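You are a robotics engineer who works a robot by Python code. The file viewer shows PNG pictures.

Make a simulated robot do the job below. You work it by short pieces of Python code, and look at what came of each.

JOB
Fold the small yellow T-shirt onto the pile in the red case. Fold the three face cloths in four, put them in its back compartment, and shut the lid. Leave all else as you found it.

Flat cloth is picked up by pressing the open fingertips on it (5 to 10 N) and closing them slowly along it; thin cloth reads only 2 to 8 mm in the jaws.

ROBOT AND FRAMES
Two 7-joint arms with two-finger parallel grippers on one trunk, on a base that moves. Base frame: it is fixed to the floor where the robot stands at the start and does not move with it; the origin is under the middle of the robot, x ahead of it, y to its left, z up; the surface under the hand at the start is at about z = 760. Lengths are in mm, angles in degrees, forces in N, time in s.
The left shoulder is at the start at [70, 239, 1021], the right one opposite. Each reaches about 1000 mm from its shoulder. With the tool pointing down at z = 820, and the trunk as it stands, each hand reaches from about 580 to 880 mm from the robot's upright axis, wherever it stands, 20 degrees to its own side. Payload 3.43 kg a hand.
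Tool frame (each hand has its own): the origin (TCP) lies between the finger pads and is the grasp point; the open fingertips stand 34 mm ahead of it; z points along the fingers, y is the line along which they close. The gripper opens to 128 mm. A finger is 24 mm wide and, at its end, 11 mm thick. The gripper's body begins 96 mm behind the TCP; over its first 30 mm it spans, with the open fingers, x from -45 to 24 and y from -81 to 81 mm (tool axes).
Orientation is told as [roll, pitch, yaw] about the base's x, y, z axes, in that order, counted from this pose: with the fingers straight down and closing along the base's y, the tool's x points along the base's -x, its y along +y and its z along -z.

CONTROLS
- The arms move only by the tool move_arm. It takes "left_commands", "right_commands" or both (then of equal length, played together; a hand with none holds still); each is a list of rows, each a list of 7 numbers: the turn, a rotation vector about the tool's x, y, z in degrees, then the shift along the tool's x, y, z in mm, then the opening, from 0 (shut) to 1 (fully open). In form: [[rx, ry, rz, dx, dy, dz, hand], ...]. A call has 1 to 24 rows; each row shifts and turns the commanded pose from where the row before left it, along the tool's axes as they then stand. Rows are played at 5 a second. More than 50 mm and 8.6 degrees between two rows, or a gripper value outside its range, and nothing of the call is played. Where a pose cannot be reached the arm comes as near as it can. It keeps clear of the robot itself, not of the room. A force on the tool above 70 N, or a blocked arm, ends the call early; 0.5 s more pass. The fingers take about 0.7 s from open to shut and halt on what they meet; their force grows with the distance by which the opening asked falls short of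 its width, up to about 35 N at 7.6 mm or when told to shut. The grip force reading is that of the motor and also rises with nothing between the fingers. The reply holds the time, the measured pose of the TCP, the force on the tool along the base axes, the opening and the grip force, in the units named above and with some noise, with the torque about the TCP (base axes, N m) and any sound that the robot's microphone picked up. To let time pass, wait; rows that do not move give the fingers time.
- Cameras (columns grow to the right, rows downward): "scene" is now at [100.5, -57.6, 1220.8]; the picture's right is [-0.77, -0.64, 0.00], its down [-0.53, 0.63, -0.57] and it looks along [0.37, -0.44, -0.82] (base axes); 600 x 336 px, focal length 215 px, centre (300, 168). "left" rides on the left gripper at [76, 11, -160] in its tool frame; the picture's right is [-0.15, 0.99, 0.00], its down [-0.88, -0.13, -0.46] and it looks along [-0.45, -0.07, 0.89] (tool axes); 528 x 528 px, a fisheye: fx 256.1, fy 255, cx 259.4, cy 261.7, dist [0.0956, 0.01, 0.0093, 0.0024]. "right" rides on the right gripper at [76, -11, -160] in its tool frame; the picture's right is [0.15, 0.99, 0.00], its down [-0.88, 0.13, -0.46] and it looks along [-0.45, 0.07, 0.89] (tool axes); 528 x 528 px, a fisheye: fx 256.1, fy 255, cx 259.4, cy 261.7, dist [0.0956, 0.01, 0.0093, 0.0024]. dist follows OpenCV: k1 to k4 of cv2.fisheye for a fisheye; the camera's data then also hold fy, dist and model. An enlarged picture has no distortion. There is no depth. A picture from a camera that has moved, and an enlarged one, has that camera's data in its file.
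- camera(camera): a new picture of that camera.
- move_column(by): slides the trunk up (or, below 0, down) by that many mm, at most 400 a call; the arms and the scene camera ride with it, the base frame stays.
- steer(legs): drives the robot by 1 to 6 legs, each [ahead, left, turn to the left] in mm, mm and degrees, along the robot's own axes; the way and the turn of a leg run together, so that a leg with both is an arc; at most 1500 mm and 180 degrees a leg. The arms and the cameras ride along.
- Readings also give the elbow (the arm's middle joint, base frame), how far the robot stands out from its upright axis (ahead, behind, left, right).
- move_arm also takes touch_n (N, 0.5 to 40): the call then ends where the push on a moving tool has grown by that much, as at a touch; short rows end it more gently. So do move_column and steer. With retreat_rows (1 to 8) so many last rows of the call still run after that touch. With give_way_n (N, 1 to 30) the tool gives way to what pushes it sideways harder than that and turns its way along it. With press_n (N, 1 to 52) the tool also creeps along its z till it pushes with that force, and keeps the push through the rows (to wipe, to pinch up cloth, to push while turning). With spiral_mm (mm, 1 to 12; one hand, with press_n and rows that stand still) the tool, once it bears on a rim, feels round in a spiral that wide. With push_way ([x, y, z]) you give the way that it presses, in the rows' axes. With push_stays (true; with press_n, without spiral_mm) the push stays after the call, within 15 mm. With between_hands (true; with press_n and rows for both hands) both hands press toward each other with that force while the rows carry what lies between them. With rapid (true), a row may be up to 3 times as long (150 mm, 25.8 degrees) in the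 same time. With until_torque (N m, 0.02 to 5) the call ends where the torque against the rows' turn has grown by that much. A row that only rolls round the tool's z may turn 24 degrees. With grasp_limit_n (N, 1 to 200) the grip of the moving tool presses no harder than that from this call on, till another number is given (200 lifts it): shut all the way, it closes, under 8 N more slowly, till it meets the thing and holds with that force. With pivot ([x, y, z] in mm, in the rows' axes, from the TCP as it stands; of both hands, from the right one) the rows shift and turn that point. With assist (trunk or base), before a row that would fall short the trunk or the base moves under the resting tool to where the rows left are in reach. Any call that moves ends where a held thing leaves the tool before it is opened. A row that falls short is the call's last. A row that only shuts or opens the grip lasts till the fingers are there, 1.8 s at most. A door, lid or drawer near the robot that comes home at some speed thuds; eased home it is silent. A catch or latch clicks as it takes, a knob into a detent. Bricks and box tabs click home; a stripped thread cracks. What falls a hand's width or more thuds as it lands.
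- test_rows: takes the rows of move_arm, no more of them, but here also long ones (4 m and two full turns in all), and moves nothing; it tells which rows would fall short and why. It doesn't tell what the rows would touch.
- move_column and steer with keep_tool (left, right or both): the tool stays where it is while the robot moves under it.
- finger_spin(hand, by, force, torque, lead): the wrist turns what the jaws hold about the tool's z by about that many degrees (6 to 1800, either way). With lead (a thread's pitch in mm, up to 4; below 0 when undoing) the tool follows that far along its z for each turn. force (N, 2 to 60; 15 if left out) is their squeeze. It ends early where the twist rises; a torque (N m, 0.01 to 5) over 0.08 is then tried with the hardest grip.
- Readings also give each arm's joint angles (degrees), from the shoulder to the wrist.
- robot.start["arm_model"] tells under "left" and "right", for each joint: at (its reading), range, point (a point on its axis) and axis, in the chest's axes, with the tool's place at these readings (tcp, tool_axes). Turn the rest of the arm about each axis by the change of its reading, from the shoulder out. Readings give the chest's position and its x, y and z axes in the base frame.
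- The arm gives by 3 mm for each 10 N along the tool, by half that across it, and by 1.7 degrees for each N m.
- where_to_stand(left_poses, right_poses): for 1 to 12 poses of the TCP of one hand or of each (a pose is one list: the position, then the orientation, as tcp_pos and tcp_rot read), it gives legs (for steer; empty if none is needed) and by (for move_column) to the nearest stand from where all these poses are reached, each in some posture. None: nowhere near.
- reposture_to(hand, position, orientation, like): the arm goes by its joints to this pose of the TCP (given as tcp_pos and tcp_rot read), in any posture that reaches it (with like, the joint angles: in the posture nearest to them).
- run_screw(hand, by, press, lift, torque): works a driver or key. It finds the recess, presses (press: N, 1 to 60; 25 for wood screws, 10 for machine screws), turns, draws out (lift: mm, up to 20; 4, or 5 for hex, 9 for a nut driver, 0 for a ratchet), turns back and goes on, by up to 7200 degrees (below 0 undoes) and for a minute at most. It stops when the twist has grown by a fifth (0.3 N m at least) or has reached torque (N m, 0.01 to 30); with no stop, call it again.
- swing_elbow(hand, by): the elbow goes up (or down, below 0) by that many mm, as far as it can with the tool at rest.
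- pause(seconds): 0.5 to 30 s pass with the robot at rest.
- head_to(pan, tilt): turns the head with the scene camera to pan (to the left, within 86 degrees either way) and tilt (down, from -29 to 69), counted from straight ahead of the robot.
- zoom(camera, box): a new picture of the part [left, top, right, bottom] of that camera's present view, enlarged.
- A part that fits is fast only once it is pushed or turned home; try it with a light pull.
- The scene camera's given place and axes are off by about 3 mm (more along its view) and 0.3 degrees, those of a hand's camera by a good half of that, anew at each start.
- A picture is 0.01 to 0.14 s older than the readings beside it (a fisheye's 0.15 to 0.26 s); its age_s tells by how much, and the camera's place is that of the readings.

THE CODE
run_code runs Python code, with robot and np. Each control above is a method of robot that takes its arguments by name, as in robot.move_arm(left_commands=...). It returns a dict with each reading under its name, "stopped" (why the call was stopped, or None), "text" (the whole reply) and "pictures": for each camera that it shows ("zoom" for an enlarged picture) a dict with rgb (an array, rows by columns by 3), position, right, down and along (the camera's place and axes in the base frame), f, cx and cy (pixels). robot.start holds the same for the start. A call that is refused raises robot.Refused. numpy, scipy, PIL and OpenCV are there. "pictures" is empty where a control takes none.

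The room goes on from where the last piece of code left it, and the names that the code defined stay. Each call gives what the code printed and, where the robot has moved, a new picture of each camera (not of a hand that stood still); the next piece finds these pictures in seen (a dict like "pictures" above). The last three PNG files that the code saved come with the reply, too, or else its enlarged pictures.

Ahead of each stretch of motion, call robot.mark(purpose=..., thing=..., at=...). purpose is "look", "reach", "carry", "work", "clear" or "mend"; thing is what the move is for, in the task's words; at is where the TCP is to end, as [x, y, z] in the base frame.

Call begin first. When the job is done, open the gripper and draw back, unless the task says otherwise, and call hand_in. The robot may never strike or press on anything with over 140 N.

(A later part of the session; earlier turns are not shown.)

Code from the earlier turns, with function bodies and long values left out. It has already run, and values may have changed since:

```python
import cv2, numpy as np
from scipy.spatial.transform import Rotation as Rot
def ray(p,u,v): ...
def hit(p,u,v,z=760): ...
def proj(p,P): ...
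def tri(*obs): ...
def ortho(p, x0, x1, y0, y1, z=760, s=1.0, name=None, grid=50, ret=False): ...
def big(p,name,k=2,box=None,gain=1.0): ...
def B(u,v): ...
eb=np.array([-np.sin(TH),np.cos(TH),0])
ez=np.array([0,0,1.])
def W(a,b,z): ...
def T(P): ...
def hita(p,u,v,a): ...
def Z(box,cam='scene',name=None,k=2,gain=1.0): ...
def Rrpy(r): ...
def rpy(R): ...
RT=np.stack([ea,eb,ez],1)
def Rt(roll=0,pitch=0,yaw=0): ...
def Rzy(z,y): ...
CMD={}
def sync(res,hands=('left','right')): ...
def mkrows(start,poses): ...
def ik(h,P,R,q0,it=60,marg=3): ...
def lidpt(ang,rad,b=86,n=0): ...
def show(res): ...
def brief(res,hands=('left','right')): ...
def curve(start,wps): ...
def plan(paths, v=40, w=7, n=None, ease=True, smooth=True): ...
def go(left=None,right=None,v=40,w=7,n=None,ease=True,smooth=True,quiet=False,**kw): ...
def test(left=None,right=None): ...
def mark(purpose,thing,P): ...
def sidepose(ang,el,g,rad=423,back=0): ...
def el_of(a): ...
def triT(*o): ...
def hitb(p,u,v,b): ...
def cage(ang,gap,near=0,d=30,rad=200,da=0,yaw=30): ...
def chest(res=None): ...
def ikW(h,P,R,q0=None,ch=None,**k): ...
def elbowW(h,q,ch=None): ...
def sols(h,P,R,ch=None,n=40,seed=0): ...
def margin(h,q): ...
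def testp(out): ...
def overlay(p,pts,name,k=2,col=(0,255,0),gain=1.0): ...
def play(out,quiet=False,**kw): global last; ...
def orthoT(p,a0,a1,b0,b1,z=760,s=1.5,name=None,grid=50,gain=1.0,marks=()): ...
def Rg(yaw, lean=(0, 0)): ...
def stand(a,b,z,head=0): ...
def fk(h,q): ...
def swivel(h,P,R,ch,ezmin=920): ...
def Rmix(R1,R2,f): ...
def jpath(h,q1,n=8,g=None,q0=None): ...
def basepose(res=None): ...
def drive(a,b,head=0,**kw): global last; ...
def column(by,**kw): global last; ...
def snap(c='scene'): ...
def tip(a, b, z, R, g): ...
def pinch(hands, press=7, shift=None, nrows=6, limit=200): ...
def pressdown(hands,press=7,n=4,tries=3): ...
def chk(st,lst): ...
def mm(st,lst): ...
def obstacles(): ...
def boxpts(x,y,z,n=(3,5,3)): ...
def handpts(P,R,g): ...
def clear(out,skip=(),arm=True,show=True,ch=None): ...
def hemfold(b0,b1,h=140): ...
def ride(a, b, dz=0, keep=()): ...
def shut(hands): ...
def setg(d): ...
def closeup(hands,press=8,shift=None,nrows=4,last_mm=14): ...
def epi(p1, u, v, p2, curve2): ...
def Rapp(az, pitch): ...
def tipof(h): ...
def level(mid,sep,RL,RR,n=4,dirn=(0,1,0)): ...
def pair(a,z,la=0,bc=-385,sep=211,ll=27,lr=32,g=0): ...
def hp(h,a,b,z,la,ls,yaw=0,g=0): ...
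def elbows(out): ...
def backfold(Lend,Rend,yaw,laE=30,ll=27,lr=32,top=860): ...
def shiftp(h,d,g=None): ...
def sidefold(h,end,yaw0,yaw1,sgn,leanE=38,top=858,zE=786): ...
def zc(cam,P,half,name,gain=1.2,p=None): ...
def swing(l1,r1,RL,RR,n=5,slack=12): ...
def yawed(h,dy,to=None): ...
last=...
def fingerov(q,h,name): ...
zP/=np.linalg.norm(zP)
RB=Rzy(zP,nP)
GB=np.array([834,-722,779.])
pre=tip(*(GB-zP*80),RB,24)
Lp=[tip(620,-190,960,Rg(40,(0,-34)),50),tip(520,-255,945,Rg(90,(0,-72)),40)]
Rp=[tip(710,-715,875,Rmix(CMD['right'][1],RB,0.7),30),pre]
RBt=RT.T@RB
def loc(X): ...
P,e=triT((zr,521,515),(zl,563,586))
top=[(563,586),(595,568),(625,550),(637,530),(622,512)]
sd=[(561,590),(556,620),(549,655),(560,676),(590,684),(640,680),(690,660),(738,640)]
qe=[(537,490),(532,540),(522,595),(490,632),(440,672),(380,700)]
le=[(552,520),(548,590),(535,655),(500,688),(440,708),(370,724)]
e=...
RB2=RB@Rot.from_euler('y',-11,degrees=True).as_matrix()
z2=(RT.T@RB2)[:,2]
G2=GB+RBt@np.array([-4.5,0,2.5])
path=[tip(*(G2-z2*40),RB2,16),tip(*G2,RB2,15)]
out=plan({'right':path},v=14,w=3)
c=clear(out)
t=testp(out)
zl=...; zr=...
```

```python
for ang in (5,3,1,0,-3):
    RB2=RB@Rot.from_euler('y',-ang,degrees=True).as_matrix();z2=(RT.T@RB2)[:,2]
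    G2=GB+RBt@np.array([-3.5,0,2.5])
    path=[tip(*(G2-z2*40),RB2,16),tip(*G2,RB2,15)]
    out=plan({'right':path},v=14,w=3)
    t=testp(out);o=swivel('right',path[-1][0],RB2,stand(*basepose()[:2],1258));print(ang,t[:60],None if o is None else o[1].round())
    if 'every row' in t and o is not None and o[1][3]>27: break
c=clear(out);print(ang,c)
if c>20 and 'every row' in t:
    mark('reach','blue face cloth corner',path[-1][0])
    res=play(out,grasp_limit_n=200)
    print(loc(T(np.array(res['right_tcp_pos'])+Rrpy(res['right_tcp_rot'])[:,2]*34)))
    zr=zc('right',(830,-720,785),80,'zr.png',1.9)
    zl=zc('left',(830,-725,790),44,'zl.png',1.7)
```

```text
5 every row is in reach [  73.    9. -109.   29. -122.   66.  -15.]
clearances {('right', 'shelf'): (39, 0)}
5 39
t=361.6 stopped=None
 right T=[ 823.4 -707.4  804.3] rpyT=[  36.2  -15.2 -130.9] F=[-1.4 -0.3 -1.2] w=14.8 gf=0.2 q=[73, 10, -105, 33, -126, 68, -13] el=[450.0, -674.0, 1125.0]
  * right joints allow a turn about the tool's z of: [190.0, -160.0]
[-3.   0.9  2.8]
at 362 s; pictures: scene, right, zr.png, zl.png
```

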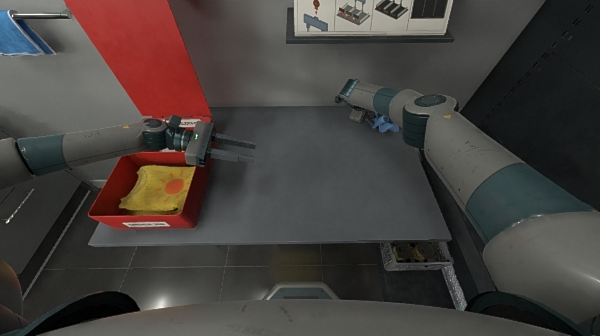

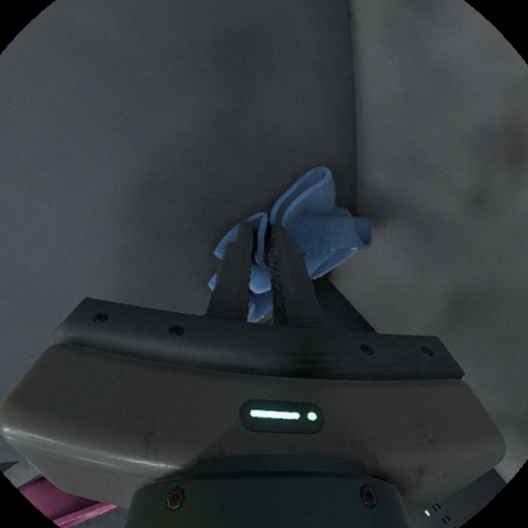

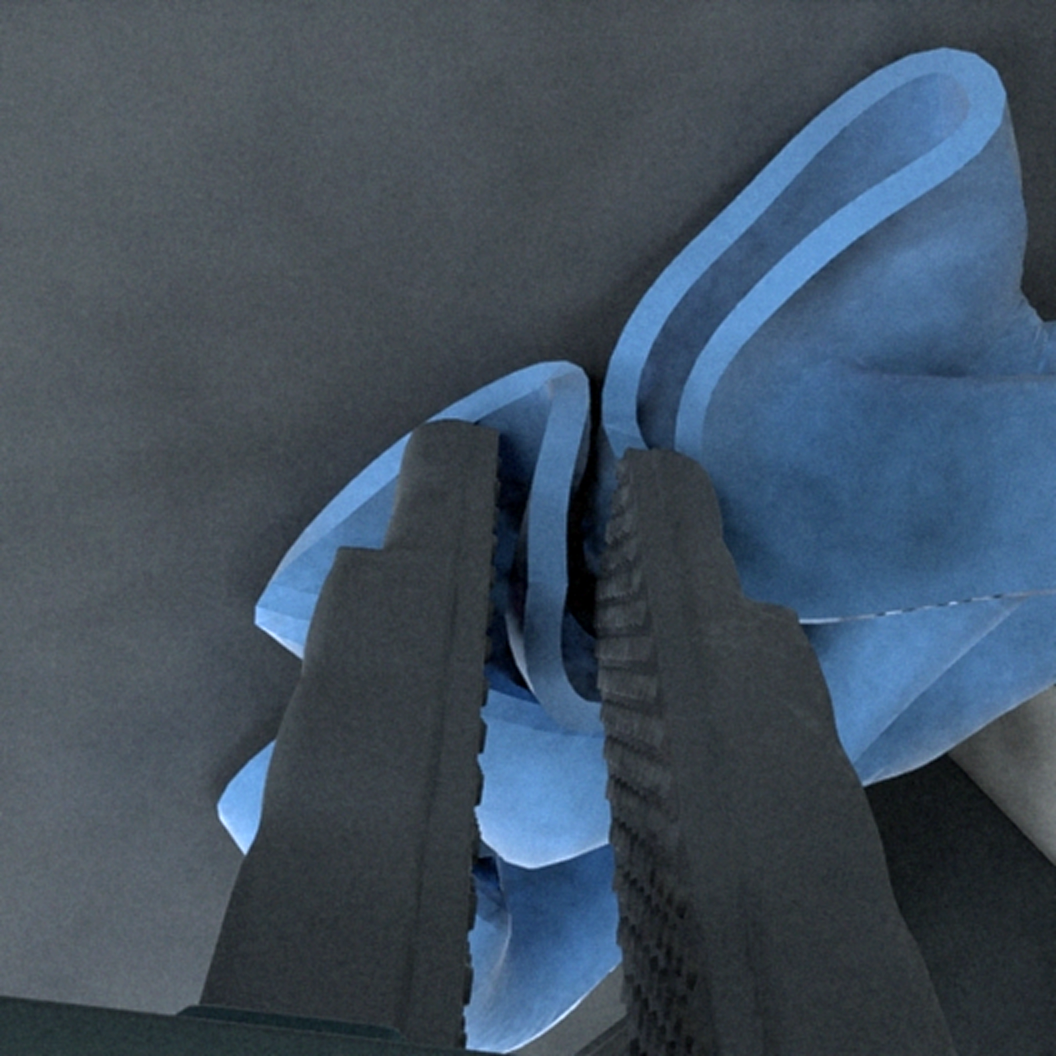

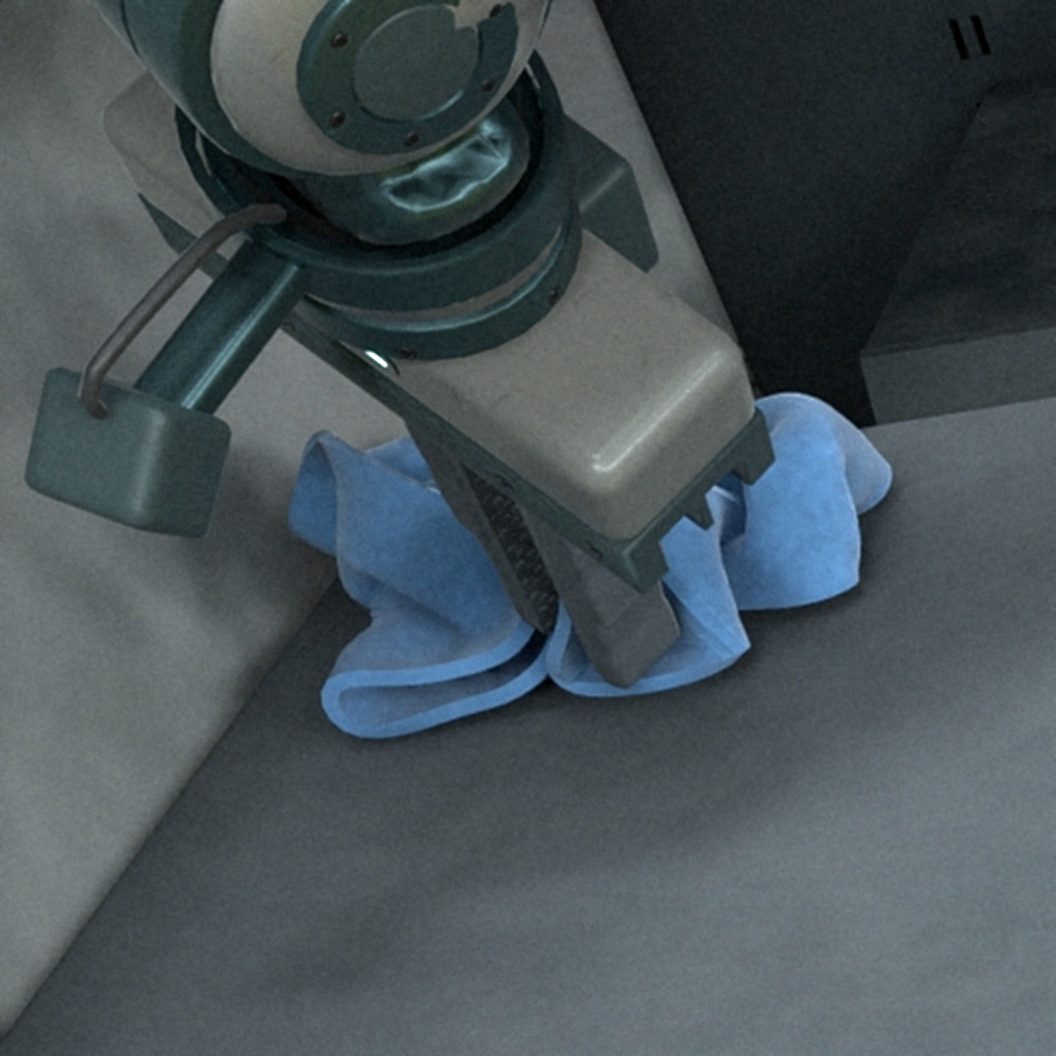

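```python
def intool(p,u,v,h,y=0):
    o,d=ray(p,u,v);P=np.array(last[h+'_tcp_pos']);R=Rrpy(last[h+'_tcp_rot'])
    o=R.T@(o-P);d=R.T@d;return o,d
o,d=intool(zr,547,585,'right')
for x in (0,4,8): print(np.round(o+d*(x-o[0])/d[0]-[0,0,34],1))
res=shut(['right'])
if res['right_gripper_width']>1.5:
    t0=tipof('right')
    path=[tip(800,-700,815,RB2,0),tip(715,-650,890,Rmix(RB2,Rg(-100,(10,5)),0.45),0),tip(600,-560,1010,Rg(-100,(10,12)),0),tip(520,-475,1125,Rg(-90,(0,25)),0)]
    out=plan({'right':path},v=36,w=7)
    c=clear(out);t=testp(out);print(len(out['right']),c,t)
    if c>25 and 'every row' in t:
        mark('carry','blue face cloth',path[-1][0])
        res=play(out)
        last=robot.pause(seconds=1.0);brief(last)
        zs=zc('scene',(520,-470,990),107,'zs.png',1.4)
        zl=zc('left',(520,-470,990),130,'zl.png',1.4)
        zr=zc('right',(520,-465,930),80,'zr.png',1.4)
```

```text
[  0.    1.1 -22.3]
[  4.    0.4 -31.3]
[  8.   -0.2 -40.4]
{'right': (2.9, 35.1)}
clearances {('right', 'shelf'): (32, 3)}
16 32 every row is in reach
t=367.8 stopped=None
 right T=[ 519.8 -488.4 1154.8] rpyT=[  0.1  24.7 -90.1] F=[1.1 0.5 0.6] w=2.9 gf=34.6 q=[95, 41, -78, 112, -73, 79, -18] el=[382.0, -890.0, 1295.0]
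  * right joints allow a turn about the tool's z of: [230.0, -150.0]
t=369.0 stopped=None
 left T=[ 520.2 -222.3  955.7] rpyT=[-0.5 72.  89.5] F=[-2.7  0.8  4. ] w=40.7 gf=0.1 q=[69, 60, -97, 102, -19, 41, -104] el=[281.0, 204.0, 1166.0]
 right T=[ 520.1 -488.7 1155. ] rpyT=[  0.1  24.7 -90.1] F=[1.4 0.2 0.7] w=2.9 gf=35.0 q=[95, 41, -78, 112, -73, 79, -18] el=[382.0, -890.0, 1295.0]
  * left_mean force: [-2.29, 1.27, 4.11]
  * right_mean force: [1.42, 0.08, 0.55]
at 372 s; pictures: scene, right, zs.png, zl.png, zr.png
```

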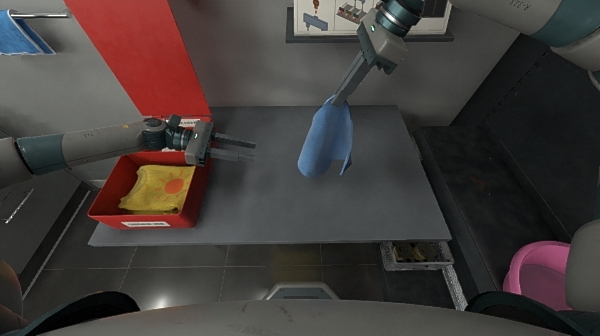

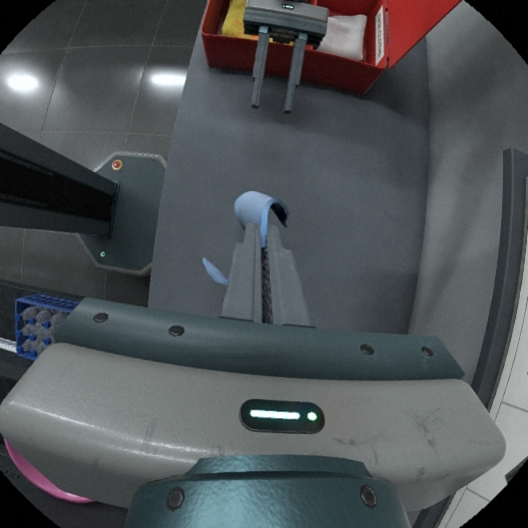

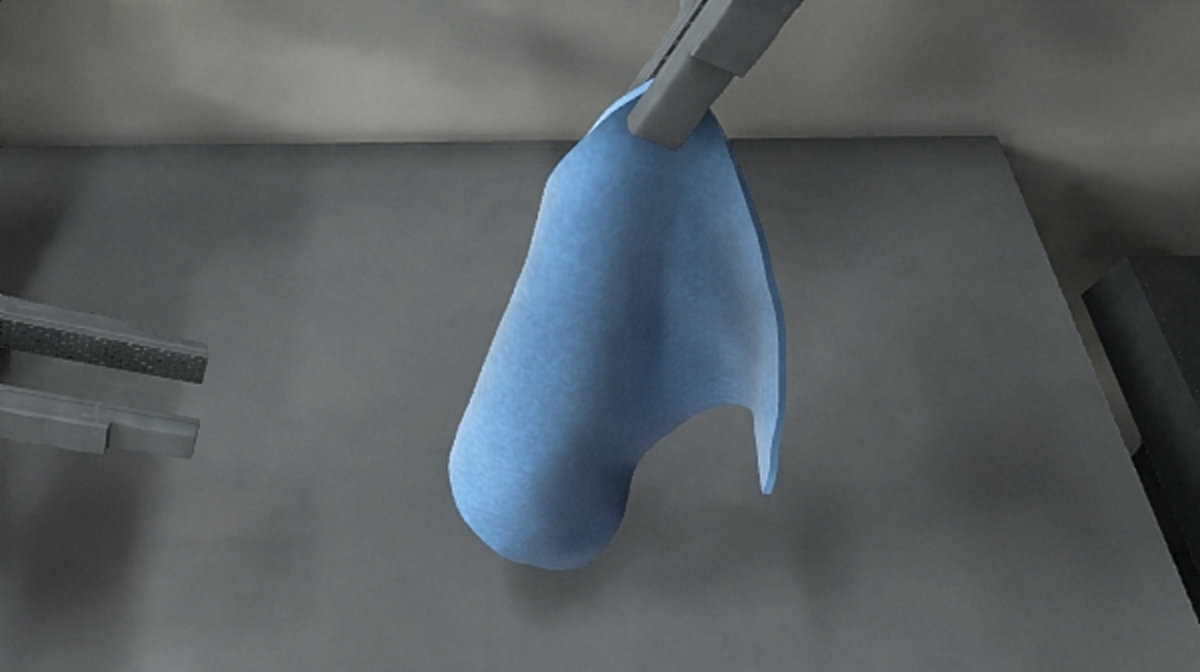

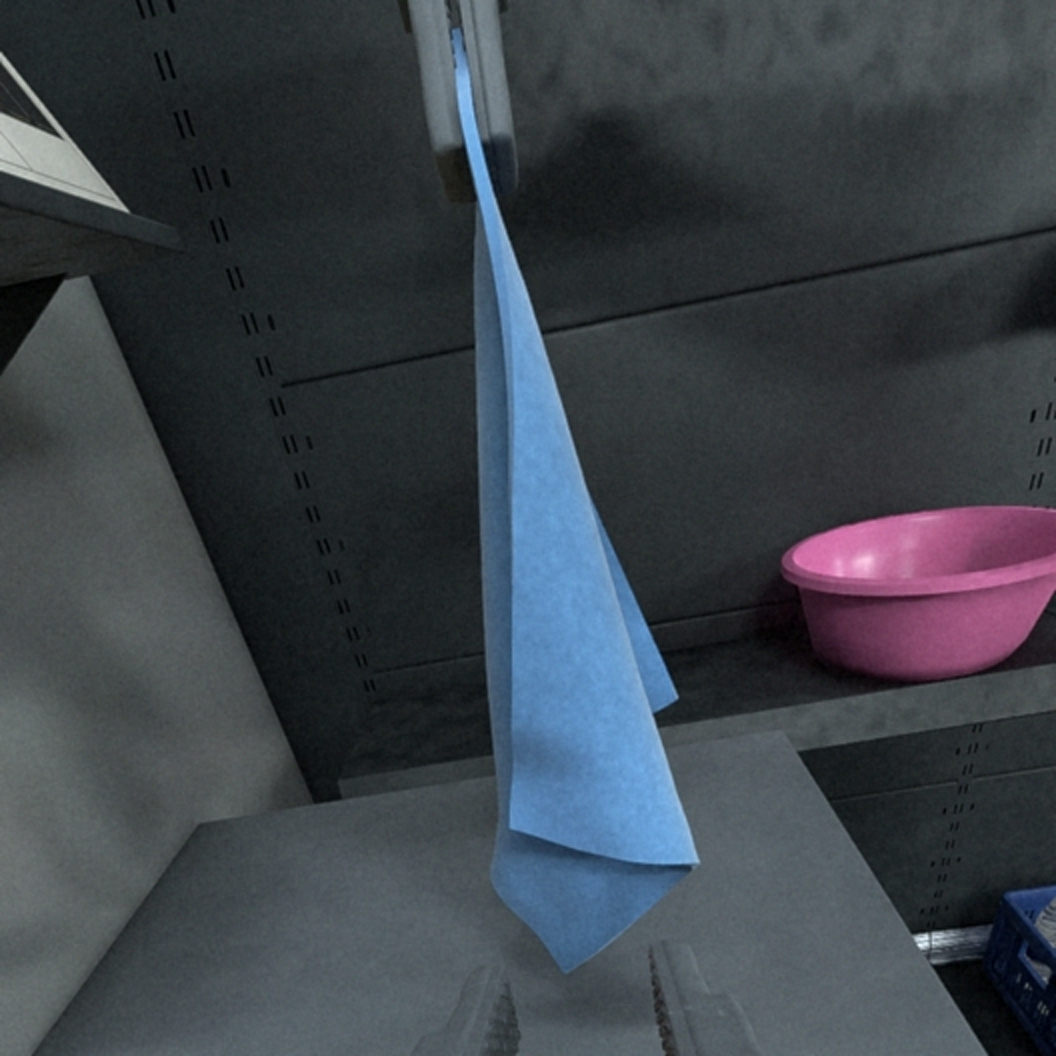

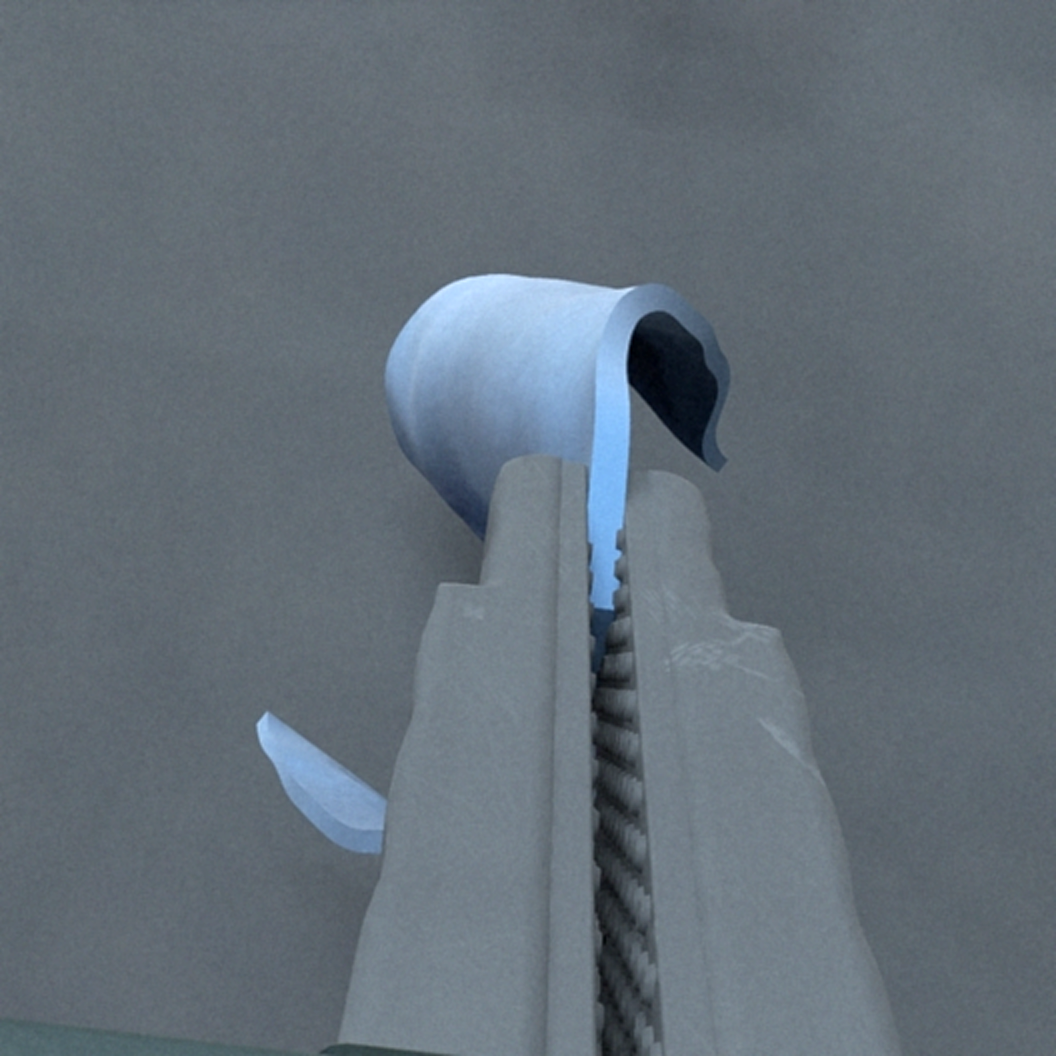

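```python
S1,e=triT((zl,511,828),(zr,722,466));print('S1',S1,e)
S2,e=triT((zl,678,697),(zr,264,716),(zs,767,493));print('S2',S2,e)
bl=[(511,828),(560,845),(620,860),(660,864),(698,863)]
for u,v in ((690,450),(660,420),(632,388)): print('S1 bot',epi(zr,u,v,zl,bl))
sl=[(511,828),(512,700),(511,560),(510,430),(500,300)]
for u,v in ((712,435),(722,385),(705,340),(665,297)): print('S1 side',epi(zr,u,v,zl,sl))
bs=[(767,493),(758,460),(752,412),(725,404),(690,415),(650,447)]
for u,v in ((300,738),(340,768),(384,800)): print('S2 bot',epi(zr,u,v,zs,bs))
ss=[(768,493),(778,440),(782,380),(780,310),(762,240),(735,160)]
for u,v in ((275,765),(300,805),(340,838),(380,842)): print('S2 side',epi(zr,u,v,zs,ss))
print(tipof('right'))
ch=stand(*basepose()[:2],1258)
def tryq(P,R,seed): 
    q,e=ikW('right',P,R,seed,ch,it=40,marg=3);return q.round(),round(float(e),1)
def hpo(a,b,z,la,ls,yaw=0,g=0):
    X=Rot.from_rotvec(ez*np.radians(yaw)).as_matrix()@Rot.from_rotvec(eb*np.radians(-la)).as_matrix()
    return tip(a,b,z,X@Rg(90,(0,ls)),g)
for p,sd in ((hpo(470,-490,1022,0,19),[89,45,-86,123,-84,72,160]),(hpo(660,-490,843,0,19),[75,28,-88,72,-83,67,130]),(hpo(500,-490,781,30,19),[57,45,-95,123,-156,55,165]),(hpo(500,-490,781,22,25),[57,45,-95,123,-156,55,165])):
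    print(tryq(p[0],p[1],sd))
print(robot.start['arm_model']['right']['range'])
```

```text
S1 [ 560.5 -436.9  909.8] [6.3, 6.3]
S2 [ 457.5 -534.6  931.9] [7.5, 18.0, 22.2]
S1 bot (array([ 555.7, -433.7,  910.9]), 1.9)
S1 bot (array([ 548.5, -426.8,  911.4]), 0.1)
S1 bot (array([ 540.1, -419.4,  910.8]), 0.1)
S1 side (array([ 558. , -429.5,  913.2]), 4.7)
S1 side (array([ 557.2, -417.2,  919.4]), 5.5)
S1 side (array([ 553.2, -407.1,  924. ]), 3.0)
S1 side (array([ 540.9, -406.3,  964.7]), 0.0)
S2 bot (array([ 473.4, -515.8,  991.8]), 0.1)
S2 bot (array([ 481.9, -522. ,  982.9]), 0.0)
S2 bot (array([ 491.8, -529. ,  972.2]), 0.1)
S2 side (array([ 484.9, -507.9, 1129.5]), 0.0)
S2 side (array([ 487.1, -514.5, 1114.5]), 0.1)
S2 side (array([ 492.1, -520.4, 1100.9]), 0.1)
S2 side (array([ 497.9, -520.3, 1100.2]), 0.0)
[ 520. -475. 1125.]
(array([ 90.,  44., -87., 123., -84.,  74., 168.]), 0.0)
(array([ 75.,  30., -91.,  78., -87.,  66., 135.]), 0.0)
(array([  40.,   44.,  -75.,  125., -155.,   66.,  166.]), 0.4)
(array([  51.,   47.,  -84.,  121., -140.,   54.,  165.]), 0.1)
[[-66.0, 170.0], [-23.0, 147.0], [-147.0, 147.0], [2.0, 144.0], [-164.0, 164.0], [-115.0, 115.0], [-172.0, 172.0]]
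at 372 s; pictures: none, as the robot has not moved
```

```python
zs=zc('scene',(480,-520,950),55,'zs.png',1.4)
zl=zc('left',(490,-500,920),70,'zl.png',1.4)
zr=zc('right',(480,-520,930),70,'zr.png',1.4)
for yw in (0,8,14):
    seq=[yawed('right',-55),tip(500,-480,1080,Rg(-200,(-10,15)),0),hpo(470,-490,1022,0,22,yw),hpo(560,-490,930,-2,22,yw),hpo(660,-490,843,-2,22,yw),hpo(580,-490,850,10,22,yw),hpo(500,-490,781,28,22,yw)]
    print(yw,testp(plan({'right':seq},v=45,w=8))[:300])
```

```text
0 every row is in reach
8 every row is in reach
14 every row is in reach
at 379 s; pictures: scene, zs.png, zl.png, zr.png
```

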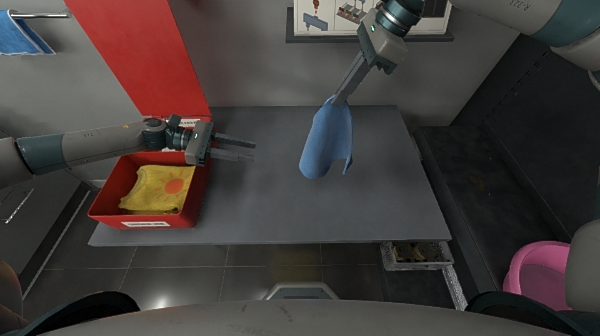

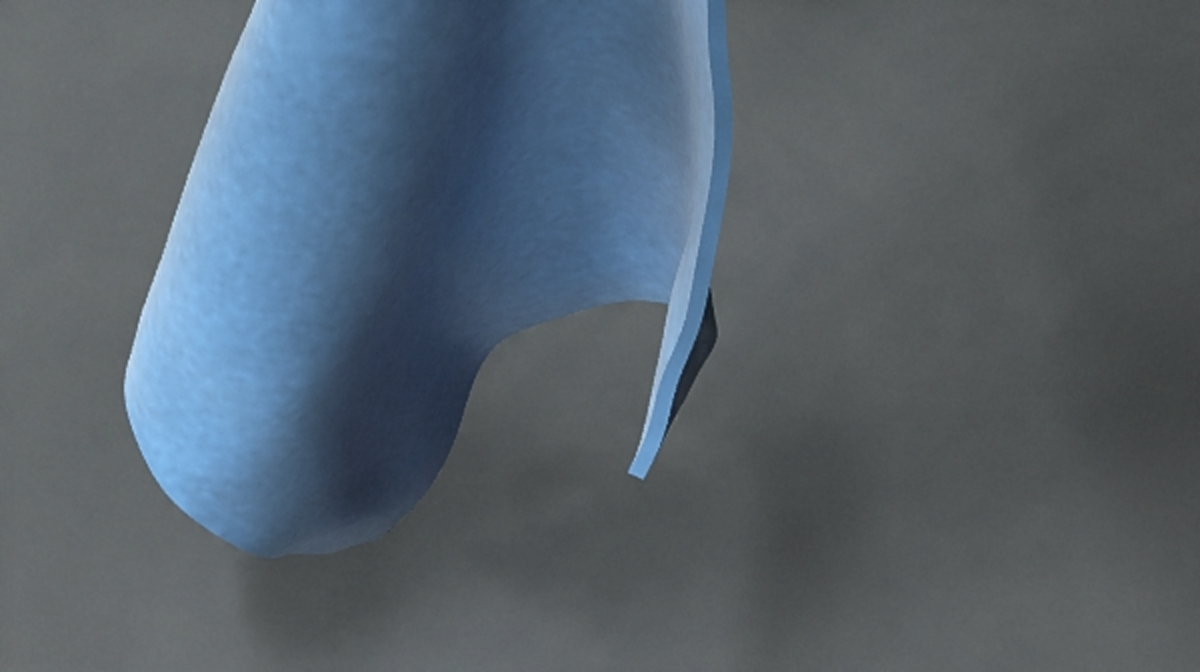

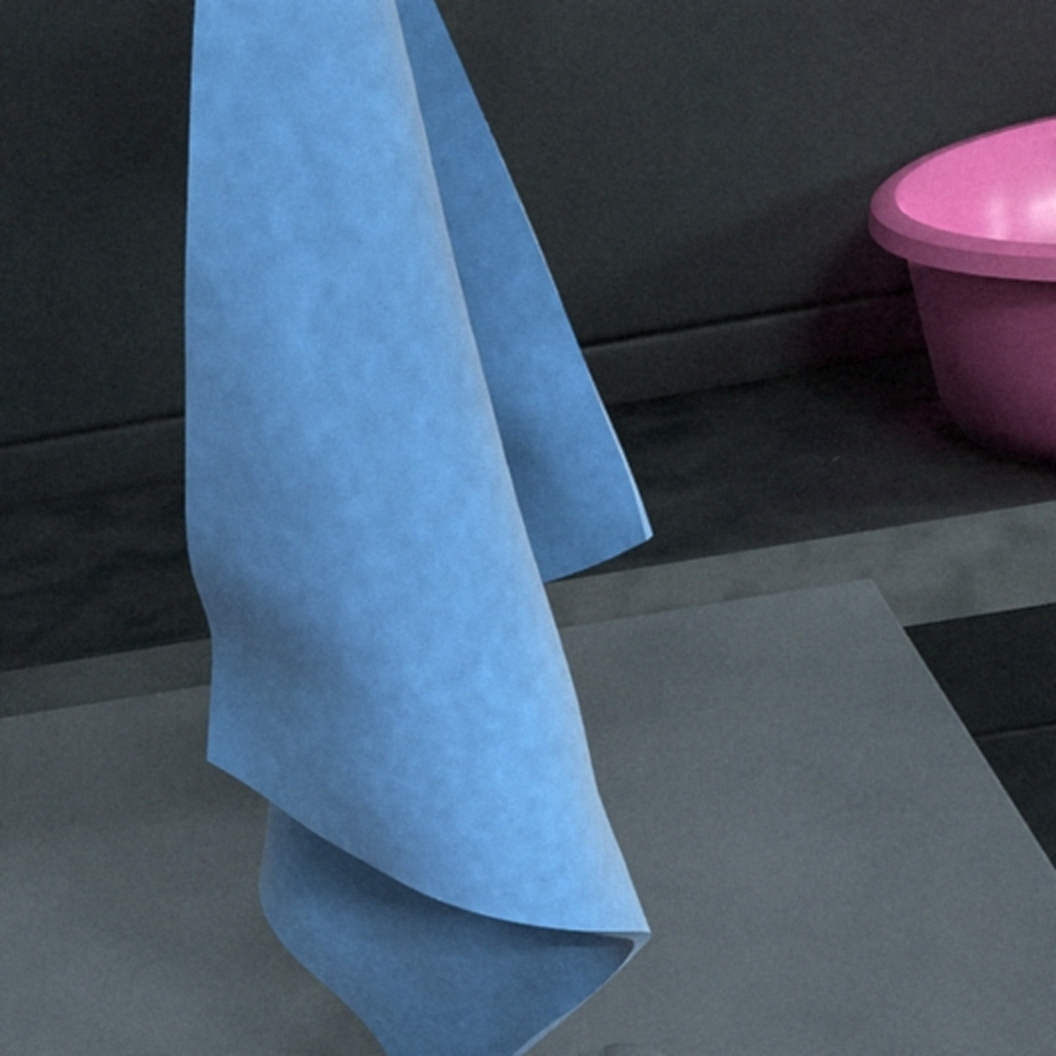

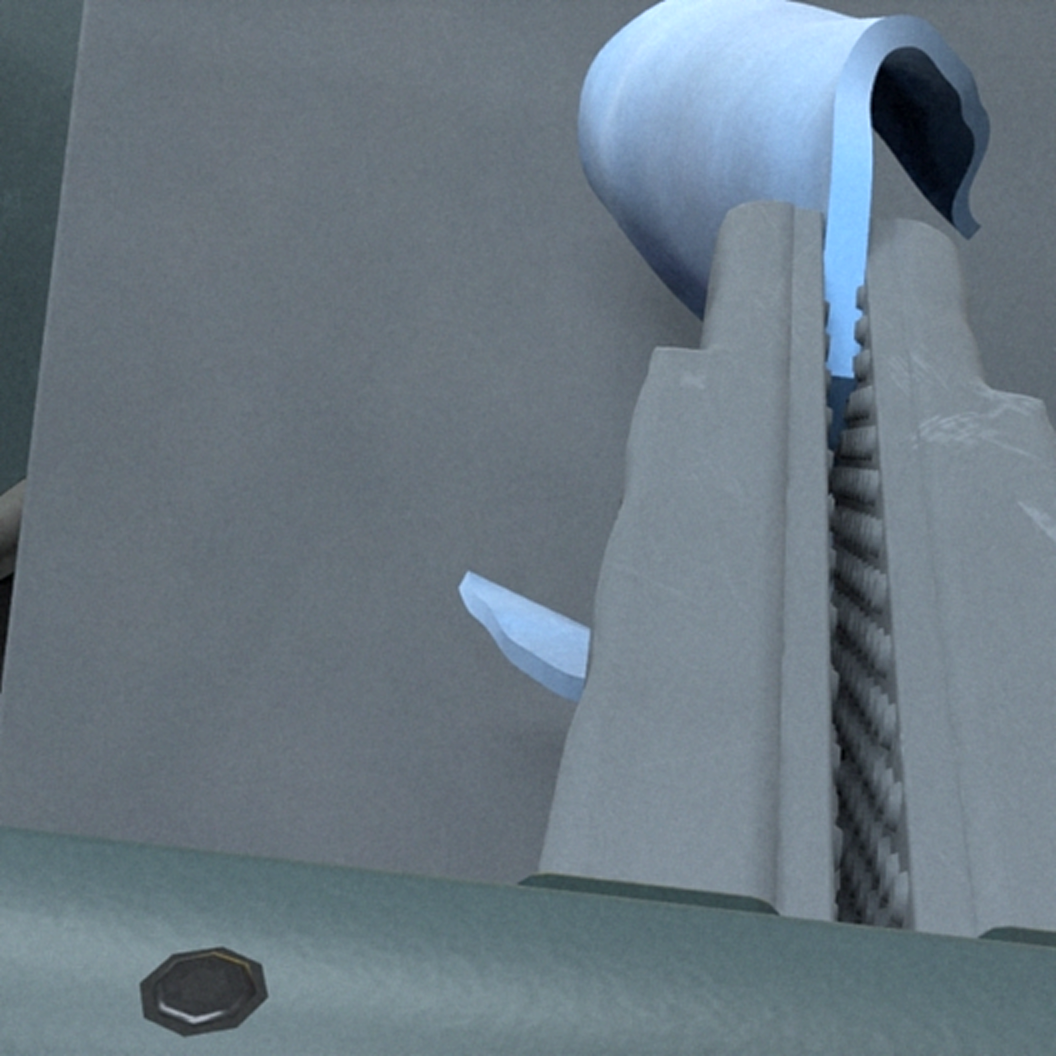

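```python
S2,e=triT((zl,648,538),(zr,465,578),(zs,636,476));print('S2',S2,e,triT((zl,648,538),(zs,636,476)),triT((zl,648,538),(zr,465,578)))
bl=[(645,541),(600,562),(545,581)]
for u,v in ((500,587),(540,607),(588,630)): print('S2 bot',epi(zr,u,v,zl,bl))
sl=[(645,538),(625,460),(580,340),(530,220),(480,100),(437,0)]
for u,v in ((655,430),(680,350),(705,270),(722,150)): print('S2 side',epi(zs,u,v,zl,sl))
```

```text
S2 [ 457.5 -533.2  916.6] [3.7, 3.6, 1.8] (array([ 455.3, -530.4,  918.6]), [1.5, 1.5]) (array([ 456.9, -535.1,  915.5]), [3.4, 3.4])
S2 bot (array([ 467.9, -537. ,  910.7]), 0.0)
S2 bot (array([ 477.5, -540.9,  907.6]), 0.1)
S2 bot (array([ 485. , -545. ,  905.3]), 4.0)
S2 side (array([ 459.1, -533.1,  937.6]), 0.1)
S2 side (array([ 467.2, -536.2,  962.5]), 0.1)
S2 side (array([ 475.5, -539.4,  985.6]), 0.1)
S2 side (array([ 487.4, -538.9, 1017.8]), 0.1)
at 379 s; pictures: none, as the robot has not moved
```

```python
RA,d=Rapp(-82,8)
Rp=[yawed('right',-62,(548,-465,1135))]
Lp=[tip(*(np.array([468,-436,934])-d*75),RA,36)]
out=plan({'left':Lp,'right':Rp},v=24,w=5)
c=clear(out);t=testp(out);print(len(out['left']),c,t,elbows(out))
if c>25 and 'every row' in t:
    mark('reach','blue face cloth corner',Lp[-1][0])
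    res=play(out)
    last=robot.pause(seconds=1.5)
```

```text
clearances {}
14 51 every row is in reach {'left': array([ 268.3,  186.3, 1085.2,  -11.5,   26.5,    0.1]), 'right': array([ 381.3, -889.2, 1294.8,  -73.6,   31.5,    0.1])}
t=382.1 stopped=None
 left T=[ 453.1 -329.3  949.2] rpyT=[ 0.5 82.3 98.5] F=[-1.7  0.3  4.9] w=37.7 gf=0.1 q=[49, 56, -85, 118, -13, 17, -114] el=[262.0, 185.0, 1084.0]
 right T=[ 535.5 -470.9 1164.8] rpyT=[   0.3   24.9 -151.7] F=[0.3 0.1 0.4] w=2.9 gf=35.1 q=[104, 35, -86, 123, -96, 81, 60] el=[398.0, -852.0, 1350.0]
  * left joints allow a turn about the tool's z of: [110.0, -360.0]
  * right joints allow a turn about the tool's z of: [110.0, -230.0]
at 384 s; pictures: scene, right, left
```

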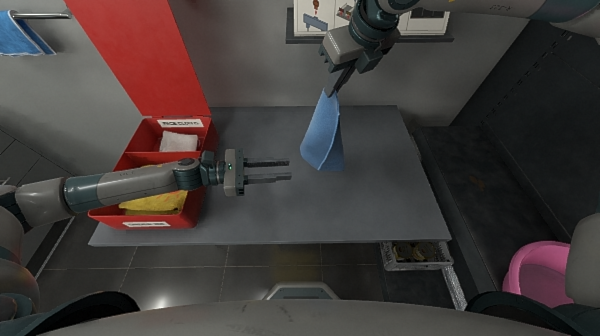

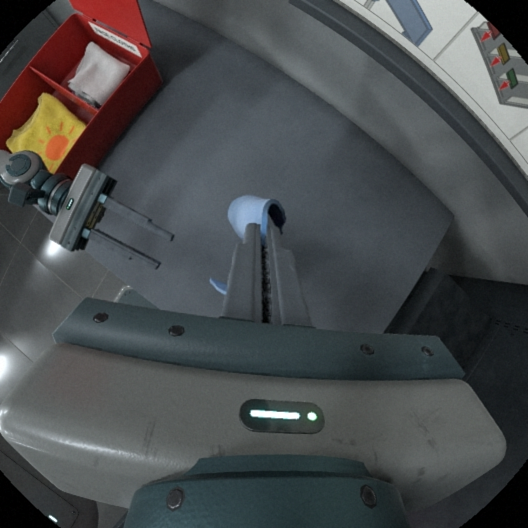

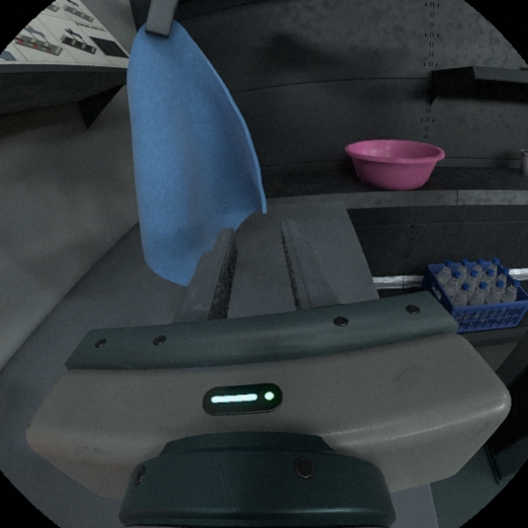

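```python
zs=zc('scene',(475,-440,935),45,'zs.png',1.4)
zl=zc('left',(475,-445,935),70,'zl.png',1.4)
zr=zc('right',(475,-440,930),70,'zr.png',1.4)
```

```text
at 384 s; pictures: zs.png, zl.png, zr.png
```

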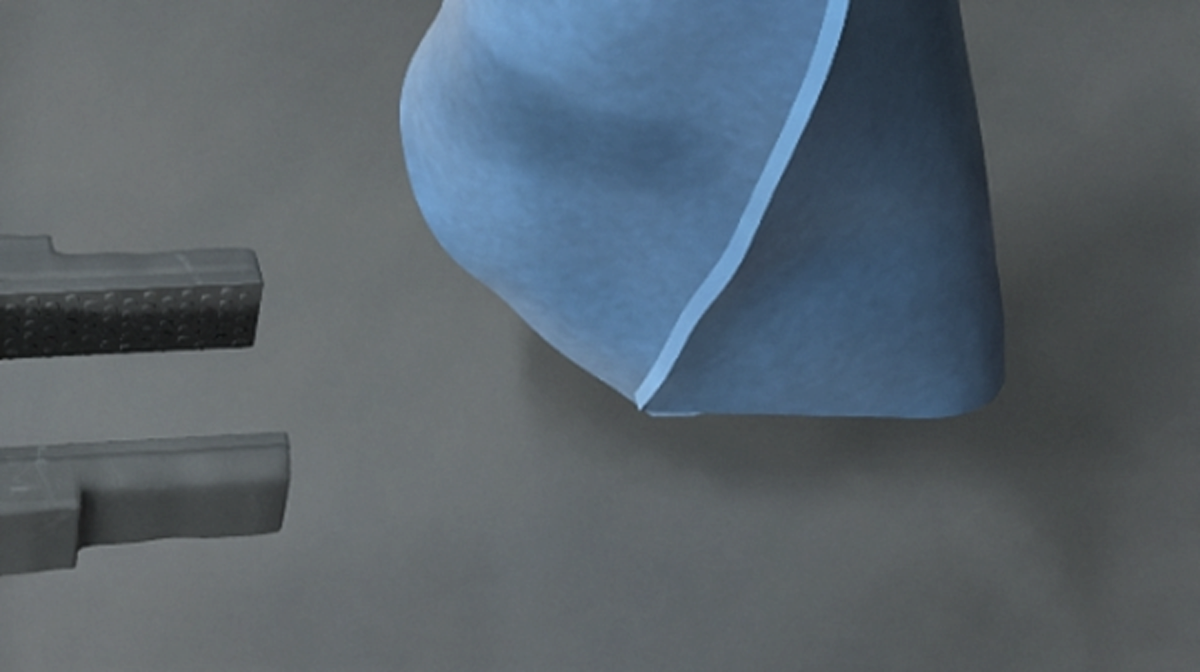

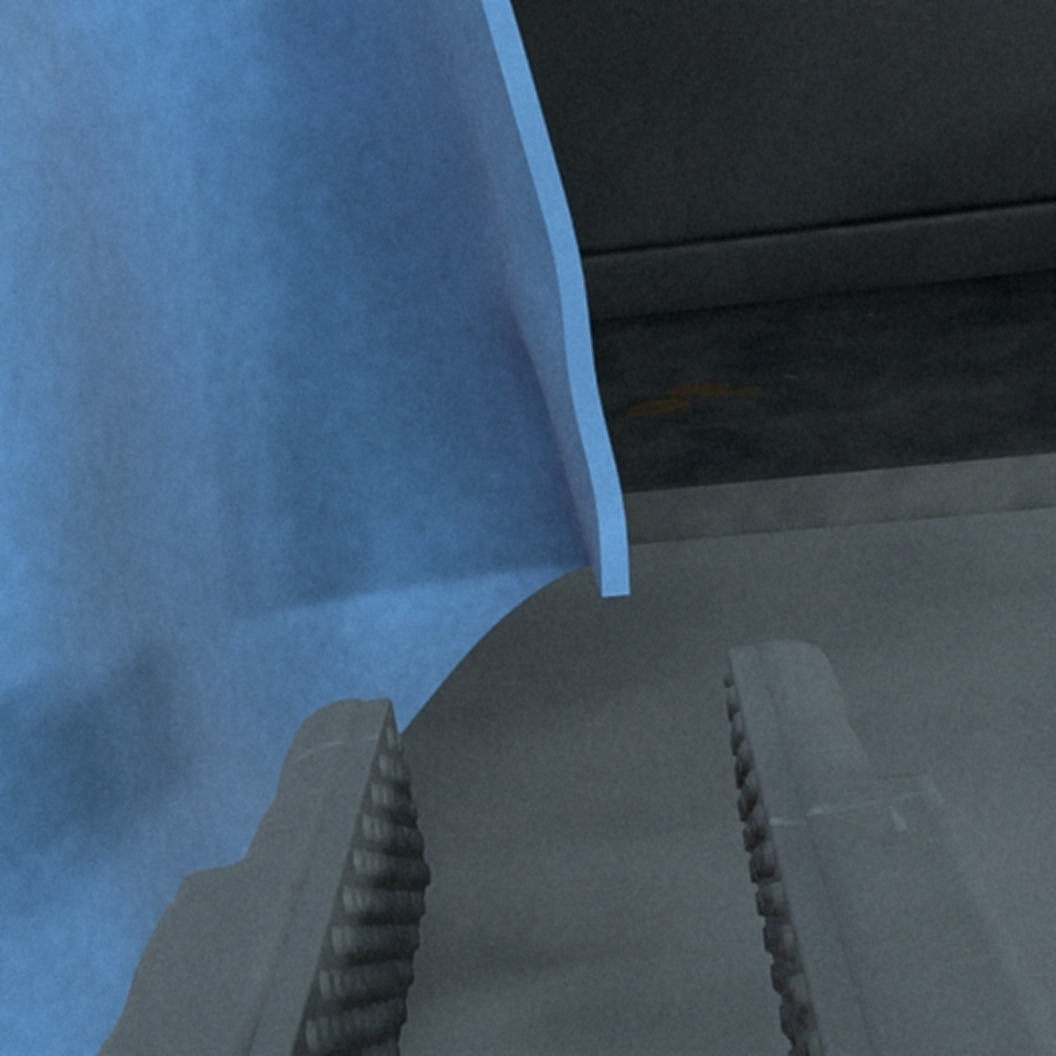

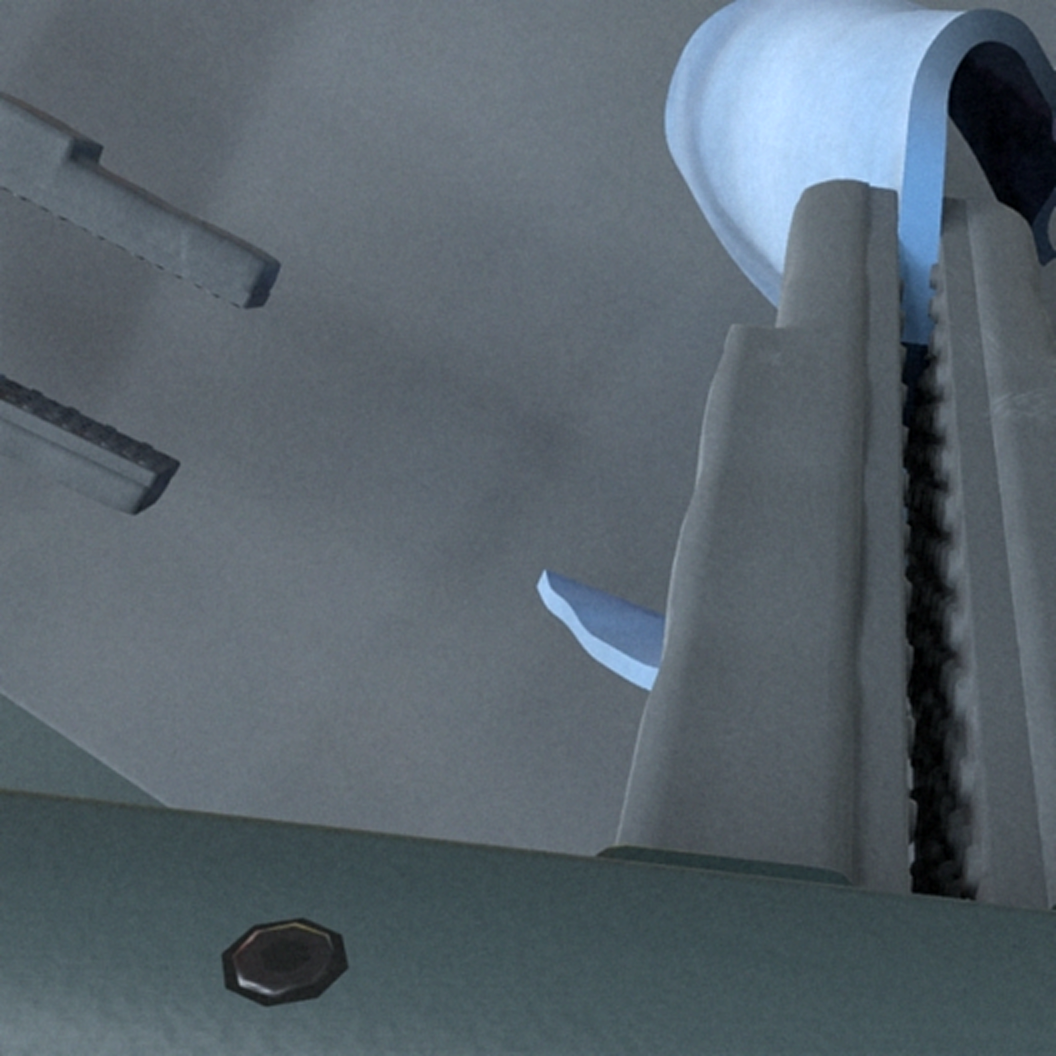

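```python
S2,e=triT((zl,616,596),(zr,541,578),(zs,641,404));print('S2',S2,e,triT((zl,616,596),(zs,641,404)),triT((zl,616,596),(zr,541,578)))
bs=[(645,411),(700,414),(800,415),(900,417),(950,416)]
for u,v in ((580,584),(620,599),(662,616)): print('bot',epi(zr,u,v,zs,bs))
sl=[(616,596),(612,510),(590,420),(572,300),(545,180),(497,0)]
for u,v in ((665,362),(695,310),(730,262),(770,180),(815,75)): print('side',epi(zs,u,v,zl,sl))
```

```text
S2 [ 463.  -445.3  929.2] [0.6, 1.3, 1.4] (array([ 463.8, -446.8,  928.2]), [0.3, 0.3]) (array([ 462.8, -444.1,  929.3]), [0.3, 0.3])
bot (array([ 465.6, -452.1,  922.9]), 0.0)
bot (array([ 467.5, -461.7,  919.1]), 0.1)
bot (array([ 469.4, -471.9,  915.7]), 0.2)
side (array([ 463.4, -450.9,  945.4]), 0.1)
side (array([ 465.3, -456.1,  962. ]), 0.0)
side (array([ 466.9, -462.3,  976.6]), 0.1)
side (array([ 470.4, -468.6,  999.8]), 0.1)
side (array([ 478. , -477.1, 1014.2]), 5.9)
at 384 s; pictures: none, as the robot has not moved
```

```python
RA,d=Rapp(-81,7)
Gp=np.array([468,-474,936.])
path=[tip(*(Gp-d*45),RA,32),tip(*Gp,RA,28)]
out=plan({'left':path},v=24,w=4)
c=clear(out);t=testp(out);print(len(out['left']),c,t)
if c>25 and 'every row' in t:
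    mark('reach','blue face cloth corner',path[-1][0])
    res=play(out,grasp_limit_n=200)
    zl=zc('left',(468,-460,935),70,'zl.png',1.4)
    zs=zc('scene',(475,-450,935),45,'zs.png',1.4)
```

```text
clearances {}
6 56 every row is in reach
t=386.2 stopped=None
 left T=[ 463.3 -440.1  940.6] rpyT=[-0.6 83.  98.5] F=[-3.  -0.1  5.2] w=27.7 gf=0.0 q=[50, 41, -88, 115, -16, 4, -112] el=[322.0, 106.0, 1040.0]
  * left joints allow a turn about the tool's z of: [120.0, -360.0]
at 386 s; pictures: scene, left, zl.png, zs.png
```

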